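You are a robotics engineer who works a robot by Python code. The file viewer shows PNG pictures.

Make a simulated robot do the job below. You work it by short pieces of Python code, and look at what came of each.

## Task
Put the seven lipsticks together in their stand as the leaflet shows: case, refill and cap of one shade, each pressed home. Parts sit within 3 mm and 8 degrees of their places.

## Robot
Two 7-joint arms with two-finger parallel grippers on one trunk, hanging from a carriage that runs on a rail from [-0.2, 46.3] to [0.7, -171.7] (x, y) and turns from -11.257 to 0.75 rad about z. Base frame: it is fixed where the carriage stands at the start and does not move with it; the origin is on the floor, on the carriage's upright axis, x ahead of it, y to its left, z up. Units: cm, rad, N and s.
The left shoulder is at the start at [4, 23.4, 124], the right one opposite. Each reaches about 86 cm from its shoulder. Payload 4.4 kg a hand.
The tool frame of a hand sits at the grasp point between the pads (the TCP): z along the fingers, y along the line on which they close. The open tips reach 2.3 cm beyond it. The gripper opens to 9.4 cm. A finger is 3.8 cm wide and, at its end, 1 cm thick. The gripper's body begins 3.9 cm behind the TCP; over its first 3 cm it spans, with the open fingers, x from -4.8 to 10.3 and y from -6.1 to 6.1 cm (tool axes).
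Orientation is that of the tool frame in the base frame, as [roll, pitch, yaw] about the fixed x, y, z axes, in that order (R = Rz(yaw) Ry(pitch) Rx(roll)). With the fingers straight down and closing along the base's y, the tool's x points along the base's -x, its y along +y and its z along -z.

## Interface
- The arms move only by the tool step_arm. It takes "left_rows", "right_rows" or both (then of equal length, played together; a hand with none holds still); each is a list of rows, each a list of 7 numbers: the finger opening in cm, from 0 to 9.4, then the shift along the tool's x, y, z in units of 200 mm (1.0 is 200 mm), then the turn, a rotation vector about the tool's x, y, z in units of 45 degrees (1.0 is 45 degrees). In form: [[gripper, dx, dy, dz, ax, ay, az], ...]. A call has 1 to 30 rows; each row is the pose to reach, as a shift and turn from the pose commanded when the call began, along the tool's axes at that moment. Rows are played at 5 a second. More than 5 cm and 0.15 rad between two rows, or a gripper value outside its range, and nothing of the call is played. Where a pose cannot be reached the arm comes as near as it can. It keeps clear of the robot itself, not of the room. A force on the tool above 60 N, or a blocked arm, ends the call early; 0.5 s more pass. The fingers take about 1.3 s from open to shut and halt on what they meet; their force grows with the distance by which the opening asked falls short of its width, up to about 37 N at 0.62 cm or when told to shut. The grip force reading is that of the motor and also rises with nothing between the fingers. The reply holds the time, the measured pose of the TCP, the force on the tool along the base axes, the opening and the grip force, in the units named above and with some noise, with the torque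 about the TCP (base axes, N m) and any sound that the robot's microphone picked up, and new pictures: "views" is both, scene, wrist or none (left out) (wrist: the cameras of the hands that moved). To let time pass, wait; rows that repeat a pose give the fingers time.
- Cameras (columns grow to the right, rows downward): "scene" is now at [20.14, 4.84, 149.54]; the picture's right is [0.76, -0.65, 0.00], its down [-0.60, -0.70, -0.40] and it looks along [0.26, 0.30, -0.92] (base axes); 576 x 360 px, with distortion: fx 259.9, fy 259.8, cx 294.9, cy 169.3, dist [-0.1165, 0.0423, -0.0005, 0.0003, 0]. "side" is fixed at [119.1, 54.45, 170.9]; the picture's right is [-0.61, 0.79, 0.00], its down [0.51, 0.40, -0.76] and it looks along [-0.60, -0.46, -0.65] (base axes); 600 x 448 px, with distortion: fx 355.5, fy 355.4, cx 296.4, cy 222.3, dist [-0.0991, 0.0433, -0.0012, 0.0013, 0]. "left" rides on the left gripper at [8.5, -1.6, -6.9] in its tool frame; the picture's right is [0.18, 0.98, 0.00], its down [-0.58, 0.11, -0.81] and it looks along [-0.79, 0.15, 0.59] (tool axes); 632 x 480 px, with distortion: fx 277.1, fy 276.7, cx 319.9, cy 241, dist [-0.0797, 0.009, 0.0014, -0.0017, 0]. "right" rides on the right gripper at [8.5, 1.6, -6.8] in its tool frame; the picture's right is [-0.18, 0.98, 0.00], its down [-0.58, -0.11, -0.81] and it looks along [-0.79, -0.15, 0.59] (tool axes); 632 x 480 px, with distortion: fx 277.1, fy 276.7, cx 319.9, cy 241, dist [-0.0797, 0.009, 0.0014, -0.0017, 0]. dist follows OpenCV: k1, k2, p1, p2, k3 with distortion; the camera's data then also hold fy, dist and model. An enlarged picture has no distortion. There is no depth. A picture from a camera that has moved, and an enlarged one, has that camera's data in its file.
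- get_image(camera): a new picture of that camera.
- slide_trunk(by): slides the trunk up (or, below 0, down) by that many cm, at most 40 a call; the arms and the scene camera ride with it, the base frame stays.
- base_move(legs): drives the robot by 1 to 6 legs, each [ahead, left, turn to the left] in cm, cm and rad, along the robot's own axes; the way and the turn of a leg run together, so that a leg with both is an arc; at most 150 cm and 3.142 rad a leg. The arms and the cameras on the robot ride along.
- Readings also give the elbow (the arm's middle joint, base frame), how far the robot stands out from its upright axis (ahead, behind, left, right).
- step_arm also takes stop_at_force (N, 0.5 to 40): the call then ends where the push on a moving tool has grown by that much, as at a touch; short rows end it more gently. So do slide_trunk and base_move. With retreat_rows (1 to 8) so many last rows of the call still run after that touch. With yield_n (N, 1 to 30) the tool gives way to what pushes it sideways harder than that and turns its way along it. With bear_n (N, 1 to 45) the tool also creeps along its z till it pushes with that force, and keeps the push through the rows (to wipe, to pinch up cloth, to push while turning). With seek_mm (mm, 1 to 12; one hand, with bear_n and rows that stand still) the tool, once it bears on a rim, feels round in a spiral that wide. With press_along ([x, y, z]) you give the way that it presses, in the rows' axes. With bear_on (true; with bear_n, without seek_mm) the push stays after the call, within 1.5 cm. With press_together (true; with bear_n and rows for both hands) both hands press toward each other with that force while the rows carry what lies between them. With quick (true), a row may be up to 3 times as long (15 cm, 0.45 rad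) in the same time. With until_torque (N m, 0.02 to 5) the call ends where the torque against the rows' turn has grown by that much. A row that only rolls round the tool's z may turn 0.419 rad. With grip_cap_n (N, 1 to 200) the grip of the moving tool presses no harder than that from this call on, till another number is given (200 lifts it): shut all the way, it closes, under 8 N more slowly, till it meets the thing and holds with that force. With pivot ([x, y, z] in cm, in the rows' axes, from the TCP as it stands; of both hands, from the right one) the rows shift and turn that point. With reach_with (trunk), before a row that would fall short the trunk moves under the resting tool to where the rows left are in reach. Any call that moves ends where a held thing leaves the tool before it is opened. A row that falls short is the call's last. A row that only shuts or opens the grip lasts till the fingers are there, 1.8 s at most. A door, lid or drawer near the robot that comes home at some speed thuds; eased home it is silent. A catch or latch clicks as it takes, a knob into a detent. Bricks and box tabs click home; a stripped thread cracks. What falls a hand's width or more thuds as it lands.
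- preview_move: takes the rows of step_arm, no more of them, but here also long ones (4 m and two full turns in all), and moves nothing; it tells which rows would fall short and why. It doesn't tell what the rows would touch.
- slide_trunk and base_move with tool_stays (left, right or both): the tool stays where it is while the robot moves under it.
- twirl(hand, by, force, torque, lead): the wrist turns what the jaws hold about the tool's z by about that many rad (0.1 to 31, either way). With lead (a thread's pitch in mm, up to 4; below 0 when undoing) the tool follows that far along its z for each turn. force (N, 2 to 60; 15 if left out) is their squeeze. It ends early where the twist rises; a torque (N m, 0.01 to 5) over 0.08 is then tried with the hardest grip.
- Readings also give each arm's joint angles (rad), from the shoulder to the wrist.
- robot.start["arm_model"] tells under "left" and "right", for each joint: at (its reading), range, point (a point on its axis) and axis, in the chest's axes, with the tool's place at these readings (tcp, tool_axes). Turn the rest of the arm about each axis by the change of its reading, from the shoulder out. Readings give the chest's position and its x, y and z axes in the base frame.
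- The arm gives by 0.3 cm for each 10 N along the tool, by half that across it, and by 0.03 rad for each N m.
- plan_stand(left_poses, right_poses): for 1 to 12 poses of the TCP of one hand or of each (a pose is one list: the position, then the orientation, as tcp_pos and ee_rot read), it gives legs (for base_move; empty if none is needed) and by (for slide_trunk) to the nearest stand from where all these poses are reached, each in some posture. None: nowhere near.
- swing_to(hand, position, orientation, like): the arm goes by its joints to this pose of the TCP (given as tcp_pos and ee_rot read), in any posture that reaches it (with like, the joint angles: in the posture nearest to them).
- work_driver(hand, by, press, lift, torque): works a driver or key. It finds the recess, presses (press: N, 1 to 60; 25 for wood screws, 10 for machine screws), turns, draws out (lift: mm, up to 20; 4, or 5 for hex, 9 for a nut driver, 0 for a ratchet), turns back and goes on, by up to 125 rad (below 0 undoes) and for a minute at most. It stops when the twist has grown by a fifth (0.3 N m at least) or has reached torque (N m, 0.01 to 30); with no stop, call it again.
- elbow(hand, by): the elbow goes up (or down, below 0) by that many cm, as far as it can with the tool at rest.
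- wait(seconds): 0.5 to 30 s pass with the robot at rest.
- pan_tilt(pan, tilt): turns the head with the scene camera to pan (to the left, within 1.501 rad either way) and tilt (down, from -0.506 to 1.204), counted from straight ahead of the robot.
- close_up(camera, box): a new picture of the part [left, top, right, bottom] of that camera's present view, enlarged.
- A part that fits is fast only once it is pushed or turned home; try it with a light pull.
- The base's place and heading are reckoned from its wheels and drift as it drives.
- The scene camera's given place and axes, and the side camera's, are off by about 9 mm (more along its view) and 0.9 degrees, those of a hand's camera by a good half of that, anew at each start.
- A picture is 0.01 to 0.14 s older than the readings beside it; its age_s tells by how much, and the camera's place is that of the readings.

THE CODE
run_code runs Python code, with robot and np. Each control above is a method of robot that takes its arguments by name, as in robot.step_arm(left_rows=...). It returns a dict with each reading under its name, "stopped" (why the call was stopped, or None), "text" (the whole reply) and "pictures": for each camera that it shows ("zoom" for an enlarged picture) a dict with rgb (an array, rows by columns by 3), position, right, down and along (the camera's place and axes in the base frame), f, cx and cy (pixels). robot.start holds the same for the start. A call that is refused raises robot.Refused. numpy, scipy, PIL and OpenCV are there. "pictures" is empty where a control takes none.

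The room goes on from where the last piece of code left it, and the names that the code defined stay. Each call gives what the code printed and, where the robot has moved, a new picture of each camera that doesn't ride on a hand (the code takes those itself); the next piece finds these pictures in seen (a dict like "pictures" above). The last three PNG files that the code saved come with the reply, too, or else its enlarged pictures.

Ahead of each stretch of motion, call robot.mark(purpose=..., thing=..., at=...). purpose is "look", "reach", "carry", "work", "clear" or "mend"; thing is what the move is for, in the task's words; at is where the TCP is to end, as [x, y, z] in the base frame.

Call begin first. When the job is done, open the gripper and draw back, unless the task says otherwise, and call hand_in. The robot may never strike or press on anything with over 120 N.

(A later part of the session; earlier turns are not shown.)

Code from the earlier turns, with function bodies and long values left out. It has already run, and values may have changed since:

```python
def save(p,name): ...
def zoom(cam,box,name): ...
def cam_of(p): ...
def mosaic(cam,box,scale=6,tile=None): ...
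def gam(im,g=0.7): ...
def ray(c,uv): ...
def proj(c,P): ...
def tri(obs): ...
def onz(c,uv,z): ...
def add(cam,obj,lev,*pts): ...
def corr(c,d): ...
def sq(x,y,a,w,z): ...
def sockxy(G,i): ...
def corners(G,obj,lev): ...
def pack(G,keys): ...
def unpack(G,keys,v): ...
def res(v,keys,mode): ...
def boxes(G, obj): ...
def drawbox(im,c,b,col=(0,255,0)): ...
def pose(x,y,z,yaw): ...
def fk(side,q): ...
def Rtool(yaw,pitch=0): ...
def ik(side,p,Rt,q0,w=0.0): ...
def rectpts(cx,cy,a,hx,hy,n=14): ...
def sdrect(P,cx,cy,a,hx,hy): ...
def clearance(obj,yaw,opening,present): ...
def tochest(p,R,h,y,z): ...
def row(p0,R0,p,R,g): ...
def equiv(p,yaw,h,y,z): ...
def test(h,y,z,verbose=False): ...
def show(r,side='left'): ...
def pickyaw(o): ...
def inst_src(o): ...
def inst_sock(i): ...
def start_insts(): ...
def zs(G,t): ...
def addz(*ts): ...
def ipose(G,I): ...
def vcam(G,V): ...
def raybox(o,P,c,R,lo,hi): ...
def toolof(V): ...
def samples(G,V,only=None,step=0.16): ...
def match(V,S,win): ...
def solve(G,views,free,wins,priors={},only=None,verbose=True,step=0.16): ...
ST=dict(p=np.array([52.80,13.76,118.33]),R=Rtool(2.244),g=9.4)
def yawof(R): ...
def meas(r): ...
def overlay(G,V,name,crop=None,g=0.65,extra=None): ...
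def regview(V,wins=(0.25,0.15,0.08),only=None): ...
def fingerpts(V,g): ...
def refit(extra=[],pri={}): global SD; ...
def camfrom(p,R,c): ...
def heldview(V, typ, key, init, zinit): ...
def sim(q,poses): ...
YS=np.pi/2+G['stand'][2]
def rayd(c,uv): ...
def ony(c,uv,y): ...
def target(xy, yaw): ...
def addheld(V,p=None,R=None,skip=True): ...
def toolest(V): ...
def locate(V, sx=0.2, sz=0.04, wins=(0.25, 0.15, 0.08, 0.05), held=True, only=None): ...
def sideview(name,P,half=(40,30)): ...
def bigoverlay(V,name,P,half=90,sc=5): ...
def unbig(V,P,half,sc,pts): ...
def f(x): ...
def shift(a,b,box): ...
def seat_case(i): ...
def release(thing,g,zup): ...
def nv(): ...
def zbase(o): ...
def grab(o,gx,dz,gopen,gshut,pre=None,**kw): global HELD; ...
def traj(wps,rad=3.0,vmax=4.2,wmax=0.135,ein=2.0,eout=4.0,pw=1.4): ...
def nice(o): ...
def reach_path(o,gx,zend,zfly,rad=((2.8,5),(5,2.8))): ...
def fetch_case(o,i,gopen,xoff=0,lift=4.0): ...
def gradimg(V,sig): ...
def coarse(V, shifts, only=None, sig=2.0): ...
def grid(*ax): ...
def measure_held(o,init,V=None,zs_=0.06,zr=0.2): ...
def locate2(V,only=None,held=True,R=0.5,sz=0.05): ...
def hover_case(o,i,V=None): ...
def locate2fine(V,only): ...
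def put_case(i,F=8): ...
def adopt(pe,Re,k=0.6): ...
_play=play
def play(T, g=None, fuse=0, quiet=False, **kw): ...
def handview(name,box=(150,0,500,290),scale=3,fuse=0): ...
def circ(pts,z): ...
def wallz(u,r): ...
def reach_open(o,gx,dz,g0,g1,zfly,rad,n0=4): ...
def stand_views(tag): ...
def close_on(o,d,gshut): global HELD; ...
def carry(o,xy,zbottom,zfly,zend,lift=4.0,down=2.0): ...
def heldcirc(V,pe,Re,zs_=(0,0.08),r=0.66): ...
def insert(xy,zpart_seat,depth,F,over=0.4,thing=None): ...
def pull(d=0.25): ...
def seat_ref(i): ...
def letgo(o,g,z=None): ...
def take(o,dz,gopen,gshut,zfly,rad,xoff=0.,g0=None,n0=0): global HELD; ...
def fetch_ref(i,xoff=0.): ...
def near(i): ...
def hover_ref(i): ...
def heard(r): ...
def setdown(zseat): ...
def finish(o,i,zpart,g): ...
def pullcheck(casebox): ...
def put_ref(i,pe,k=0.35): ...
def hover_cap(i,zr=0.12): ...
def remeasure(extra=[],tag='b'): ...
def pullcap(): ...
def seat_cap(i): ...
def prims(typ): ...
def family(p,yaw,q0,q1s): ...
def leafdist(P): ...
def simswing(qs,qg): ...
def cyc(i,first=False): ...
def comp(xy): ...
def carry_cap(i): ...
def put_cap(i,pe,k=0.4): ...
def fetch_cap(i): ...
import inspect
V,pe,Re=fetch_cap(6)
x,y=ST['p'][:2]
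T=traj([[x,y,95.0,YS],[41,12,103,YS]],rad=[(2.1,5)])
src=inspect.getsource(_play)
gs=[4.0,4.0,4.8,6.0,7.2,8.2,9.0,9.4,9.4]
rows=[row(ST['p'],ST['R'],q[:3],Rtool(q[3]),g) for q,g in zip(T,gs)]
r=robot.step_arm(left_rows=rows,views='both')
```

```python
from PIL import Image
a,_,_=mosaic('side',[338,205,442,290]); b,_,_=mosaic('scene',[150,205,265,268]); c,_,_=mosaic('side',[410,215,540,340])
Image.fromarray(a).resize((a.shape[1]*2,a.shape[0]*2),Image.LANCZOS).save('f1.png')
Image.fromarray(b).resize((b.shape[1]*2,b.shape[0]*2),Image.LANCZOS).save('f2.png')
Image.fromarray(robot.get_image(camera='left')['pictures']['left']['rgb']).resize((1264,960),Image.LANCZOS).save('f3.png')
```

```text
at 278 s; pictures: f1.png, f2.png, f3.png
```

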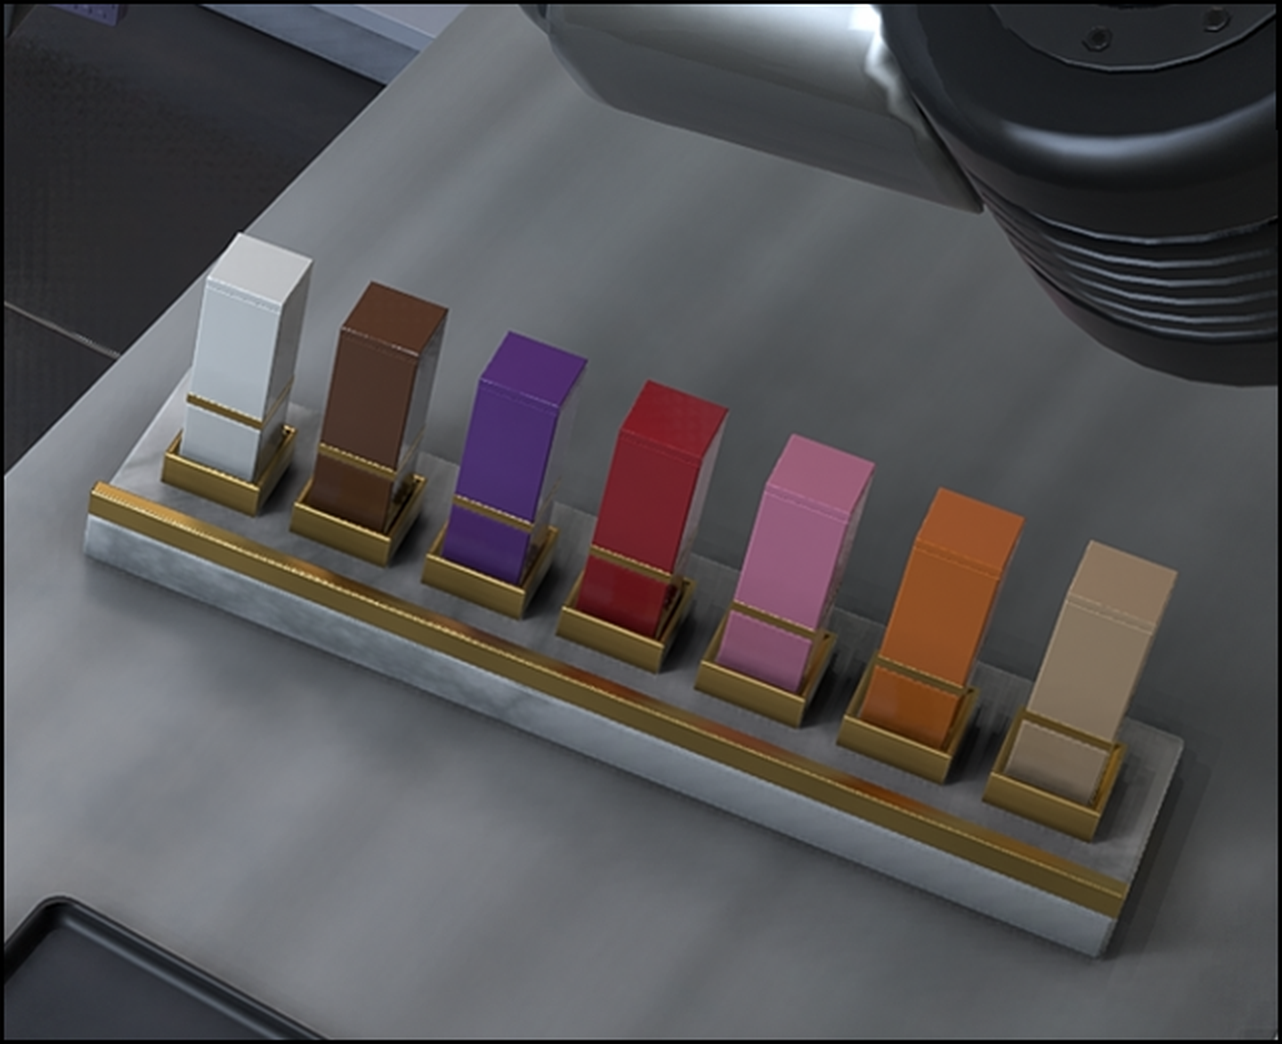

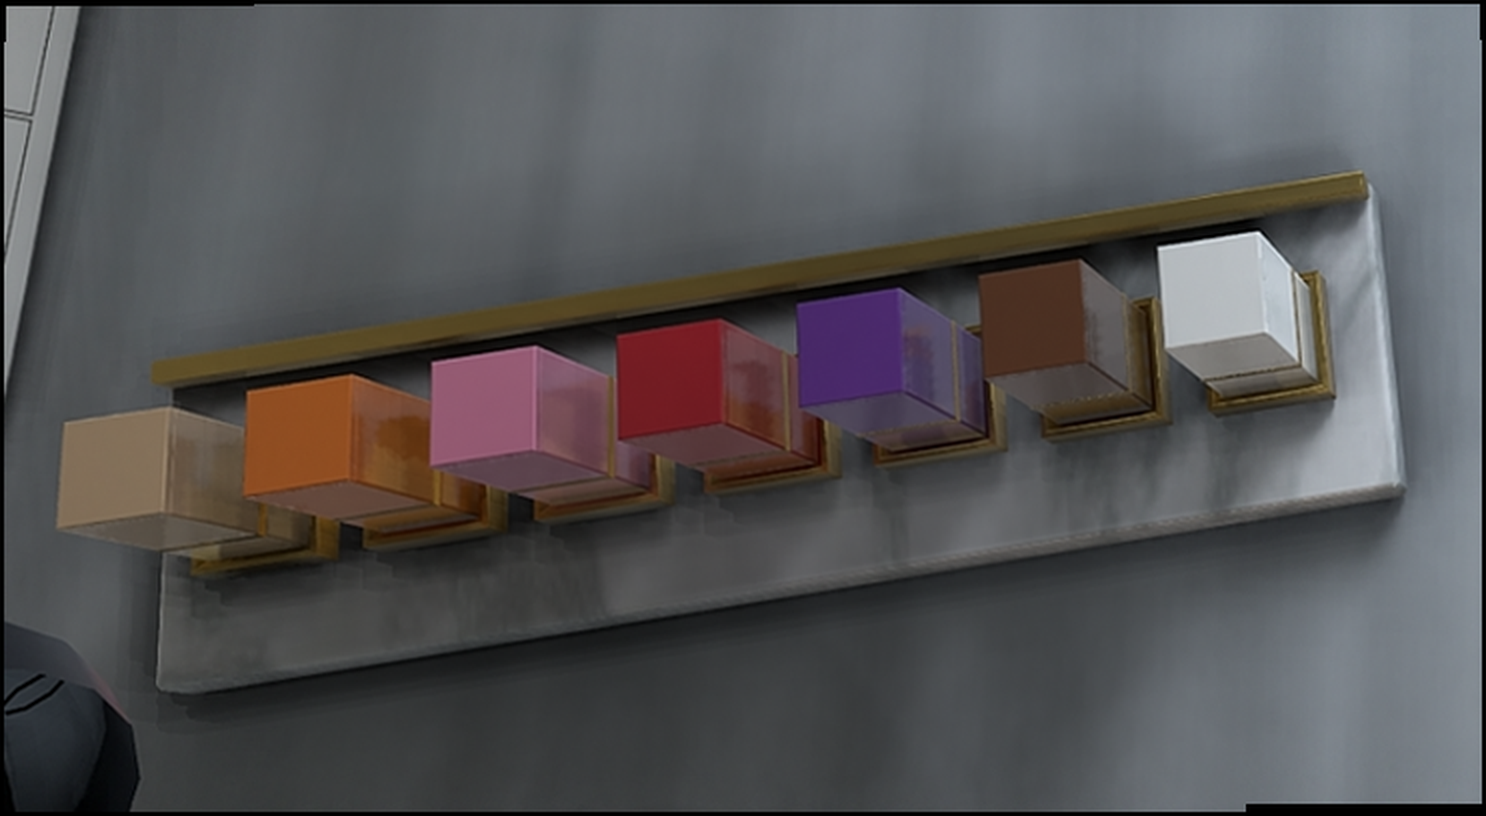

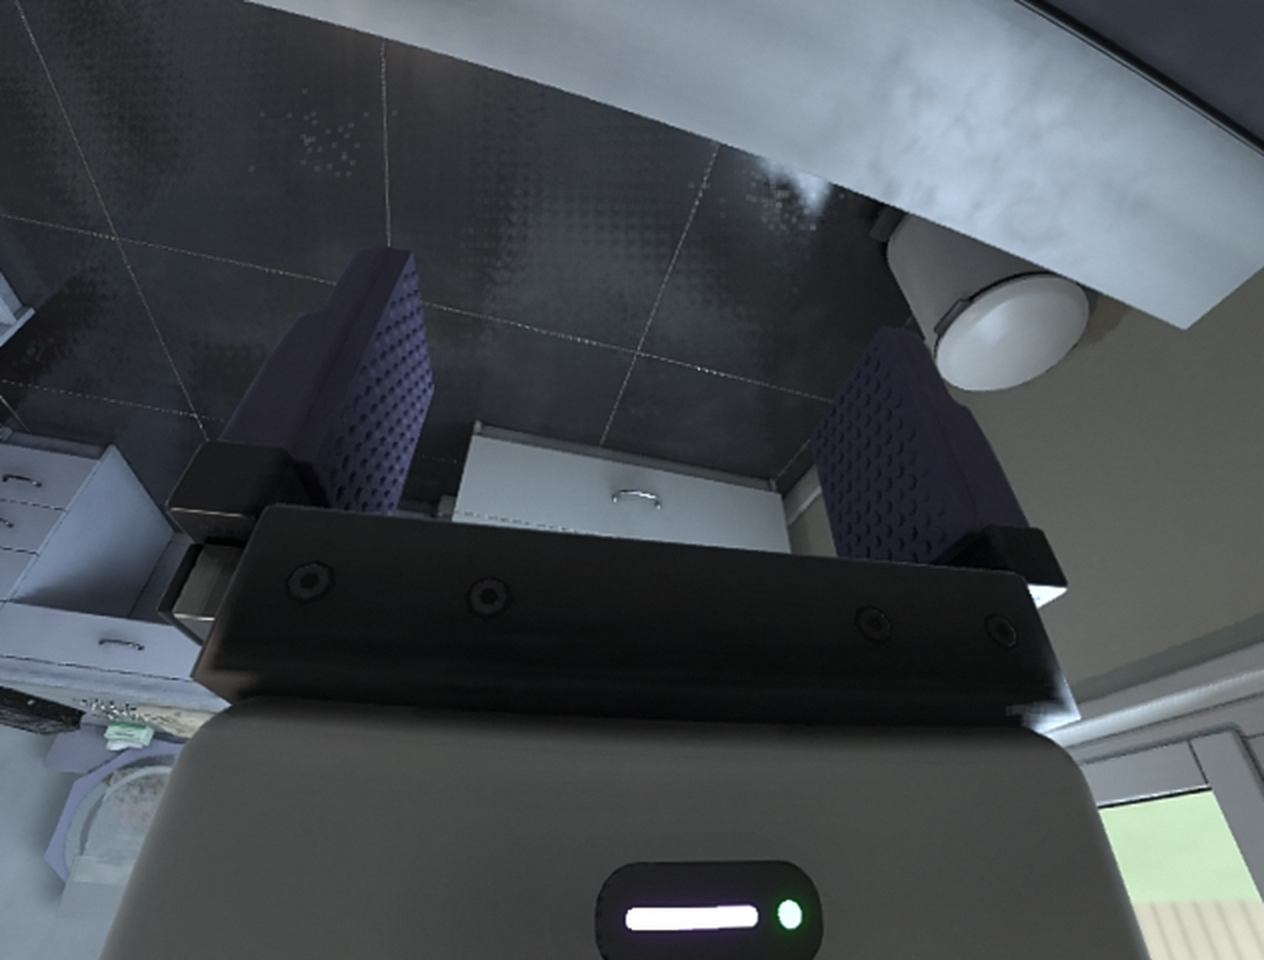

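```python
Image.fromarray(c).resize((int(c.shape[1]*1.6),int(c.shape[0]*1.6)),Image.LANCZOS).save('f4.png')
# cap-top front-right corners picked in the 2x side close-up: check they lie evenly on one line
a,ca,_=mosaic('side',[338,205,442,290])
pts=np.array([[283,303],[418,353],[556,405],[699,458],[847,513],[998,568],[1152,626]])/2.
P=[]
for u,v in pts:
    d=np.array(ca['along'] if 'along' in ca else ca['R'][:,2]) if False else None
print({k:(v if np.size(v)<10 else '...') for k,v in ca.items()})
p=robot.get_image(camera='side')['pictures']['side']
for u,v in pts:
    d=np.array(p['along'])+np.array(p['right'])*(u-ca['cx'])/ca['f']+np.array(p['down'])*(v-ca['cy'])/ca['f']
    o=np.array(p['position']); P.append(o+d*(88.8-o[2])/d[2])
P=np.array(P); i=np.arange(7); fit=np.c_[np.polyval(np.polyfit(i,P[:,0],1),i),np.polyval(np.polyfit(i,P[:,1],1),i)]
print('spacing',np.round(np.linalg.norm(np.diff(P,axis=0),axis=1),2)); print('residual cm',np.round(P[:,:2]-fit,2))
```

```text
{'pos': array([119.1 ,  54.45, 170.9 ]), 'R': array([[-0.609,  0.793,  0.   ],
       [ 0.515,  0.396, -0.761],
       [-0.603, -0.464, -0.649]]), 'f': 2133.0, 'fy': 2133.0, 'cx': np.float64(-249.0), 'cy': np.float64(106.0), 'dist': array([0., 0., 0., 0., 0.])}
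spacing [4.15 4.14 4.16 4.19 4.15 4.13]
residual cm [[-0.01  0.01]
 [-0.01 -0.  ]
 [ 0.02 -0.02]
 [ 0.01 -0.01]
 [ 0.01  0.02]
 [-0.03  0.01]
 [ 0.   -0.01]]
at 278 s; pictures: f4.png
```

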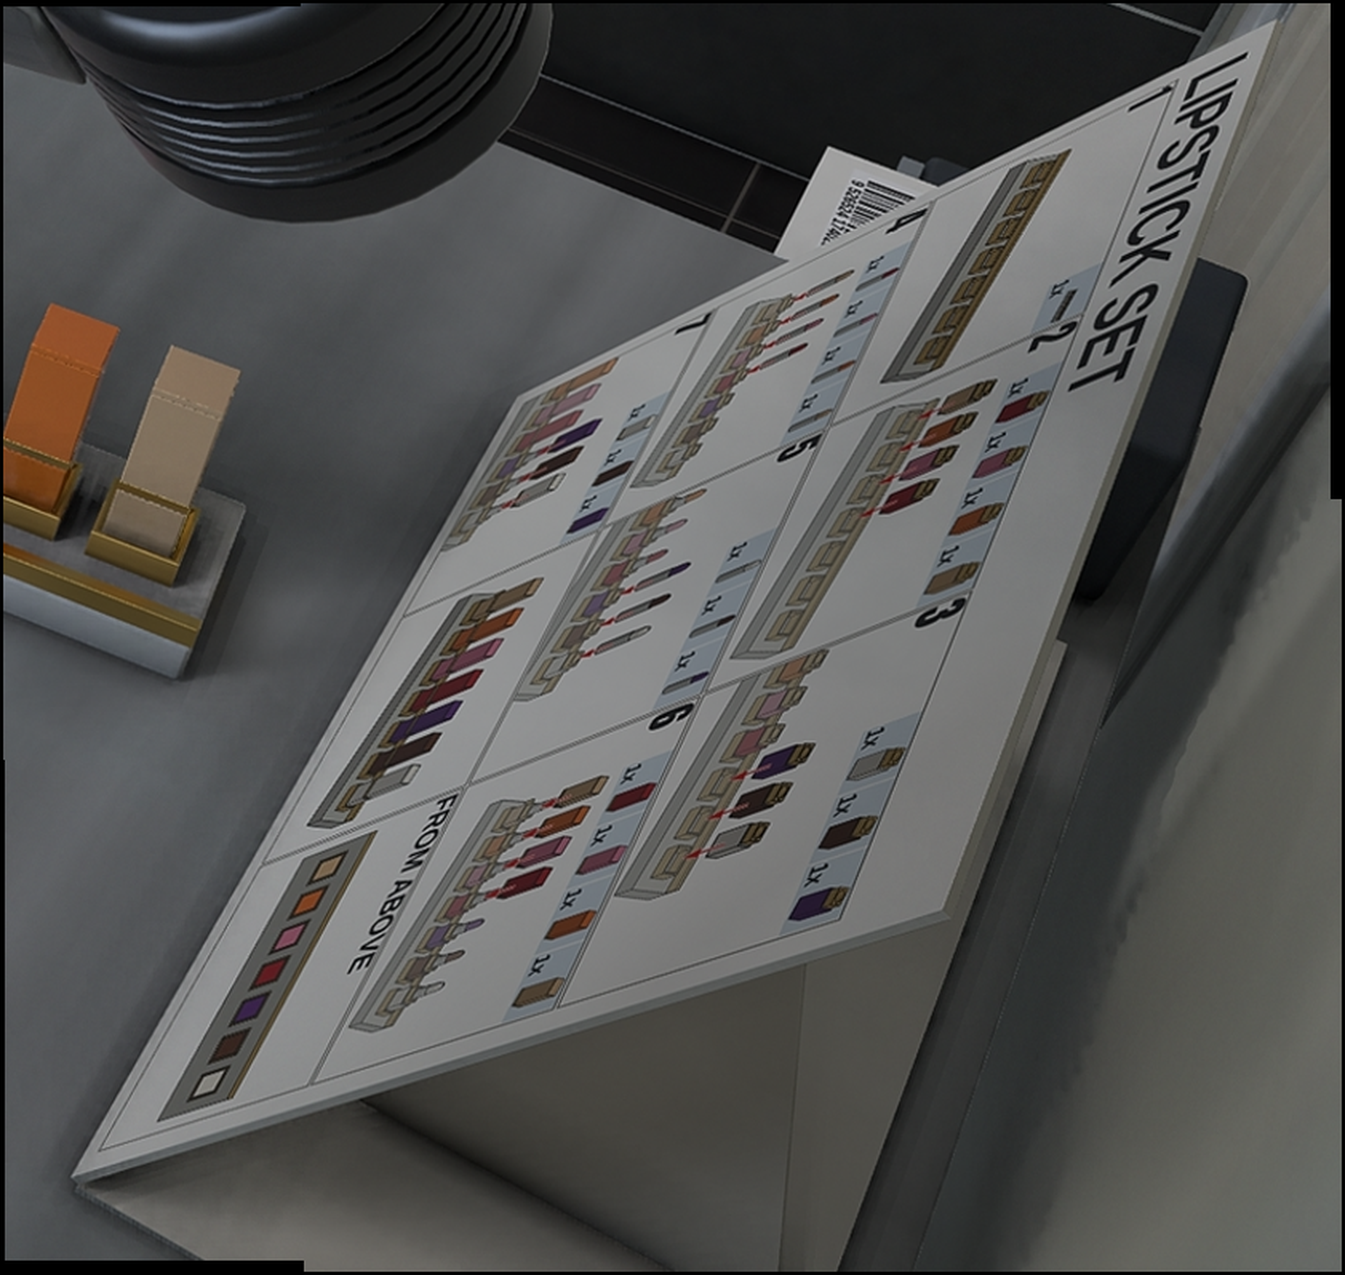

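Request:
hand_in()

```text
Handed in.
```

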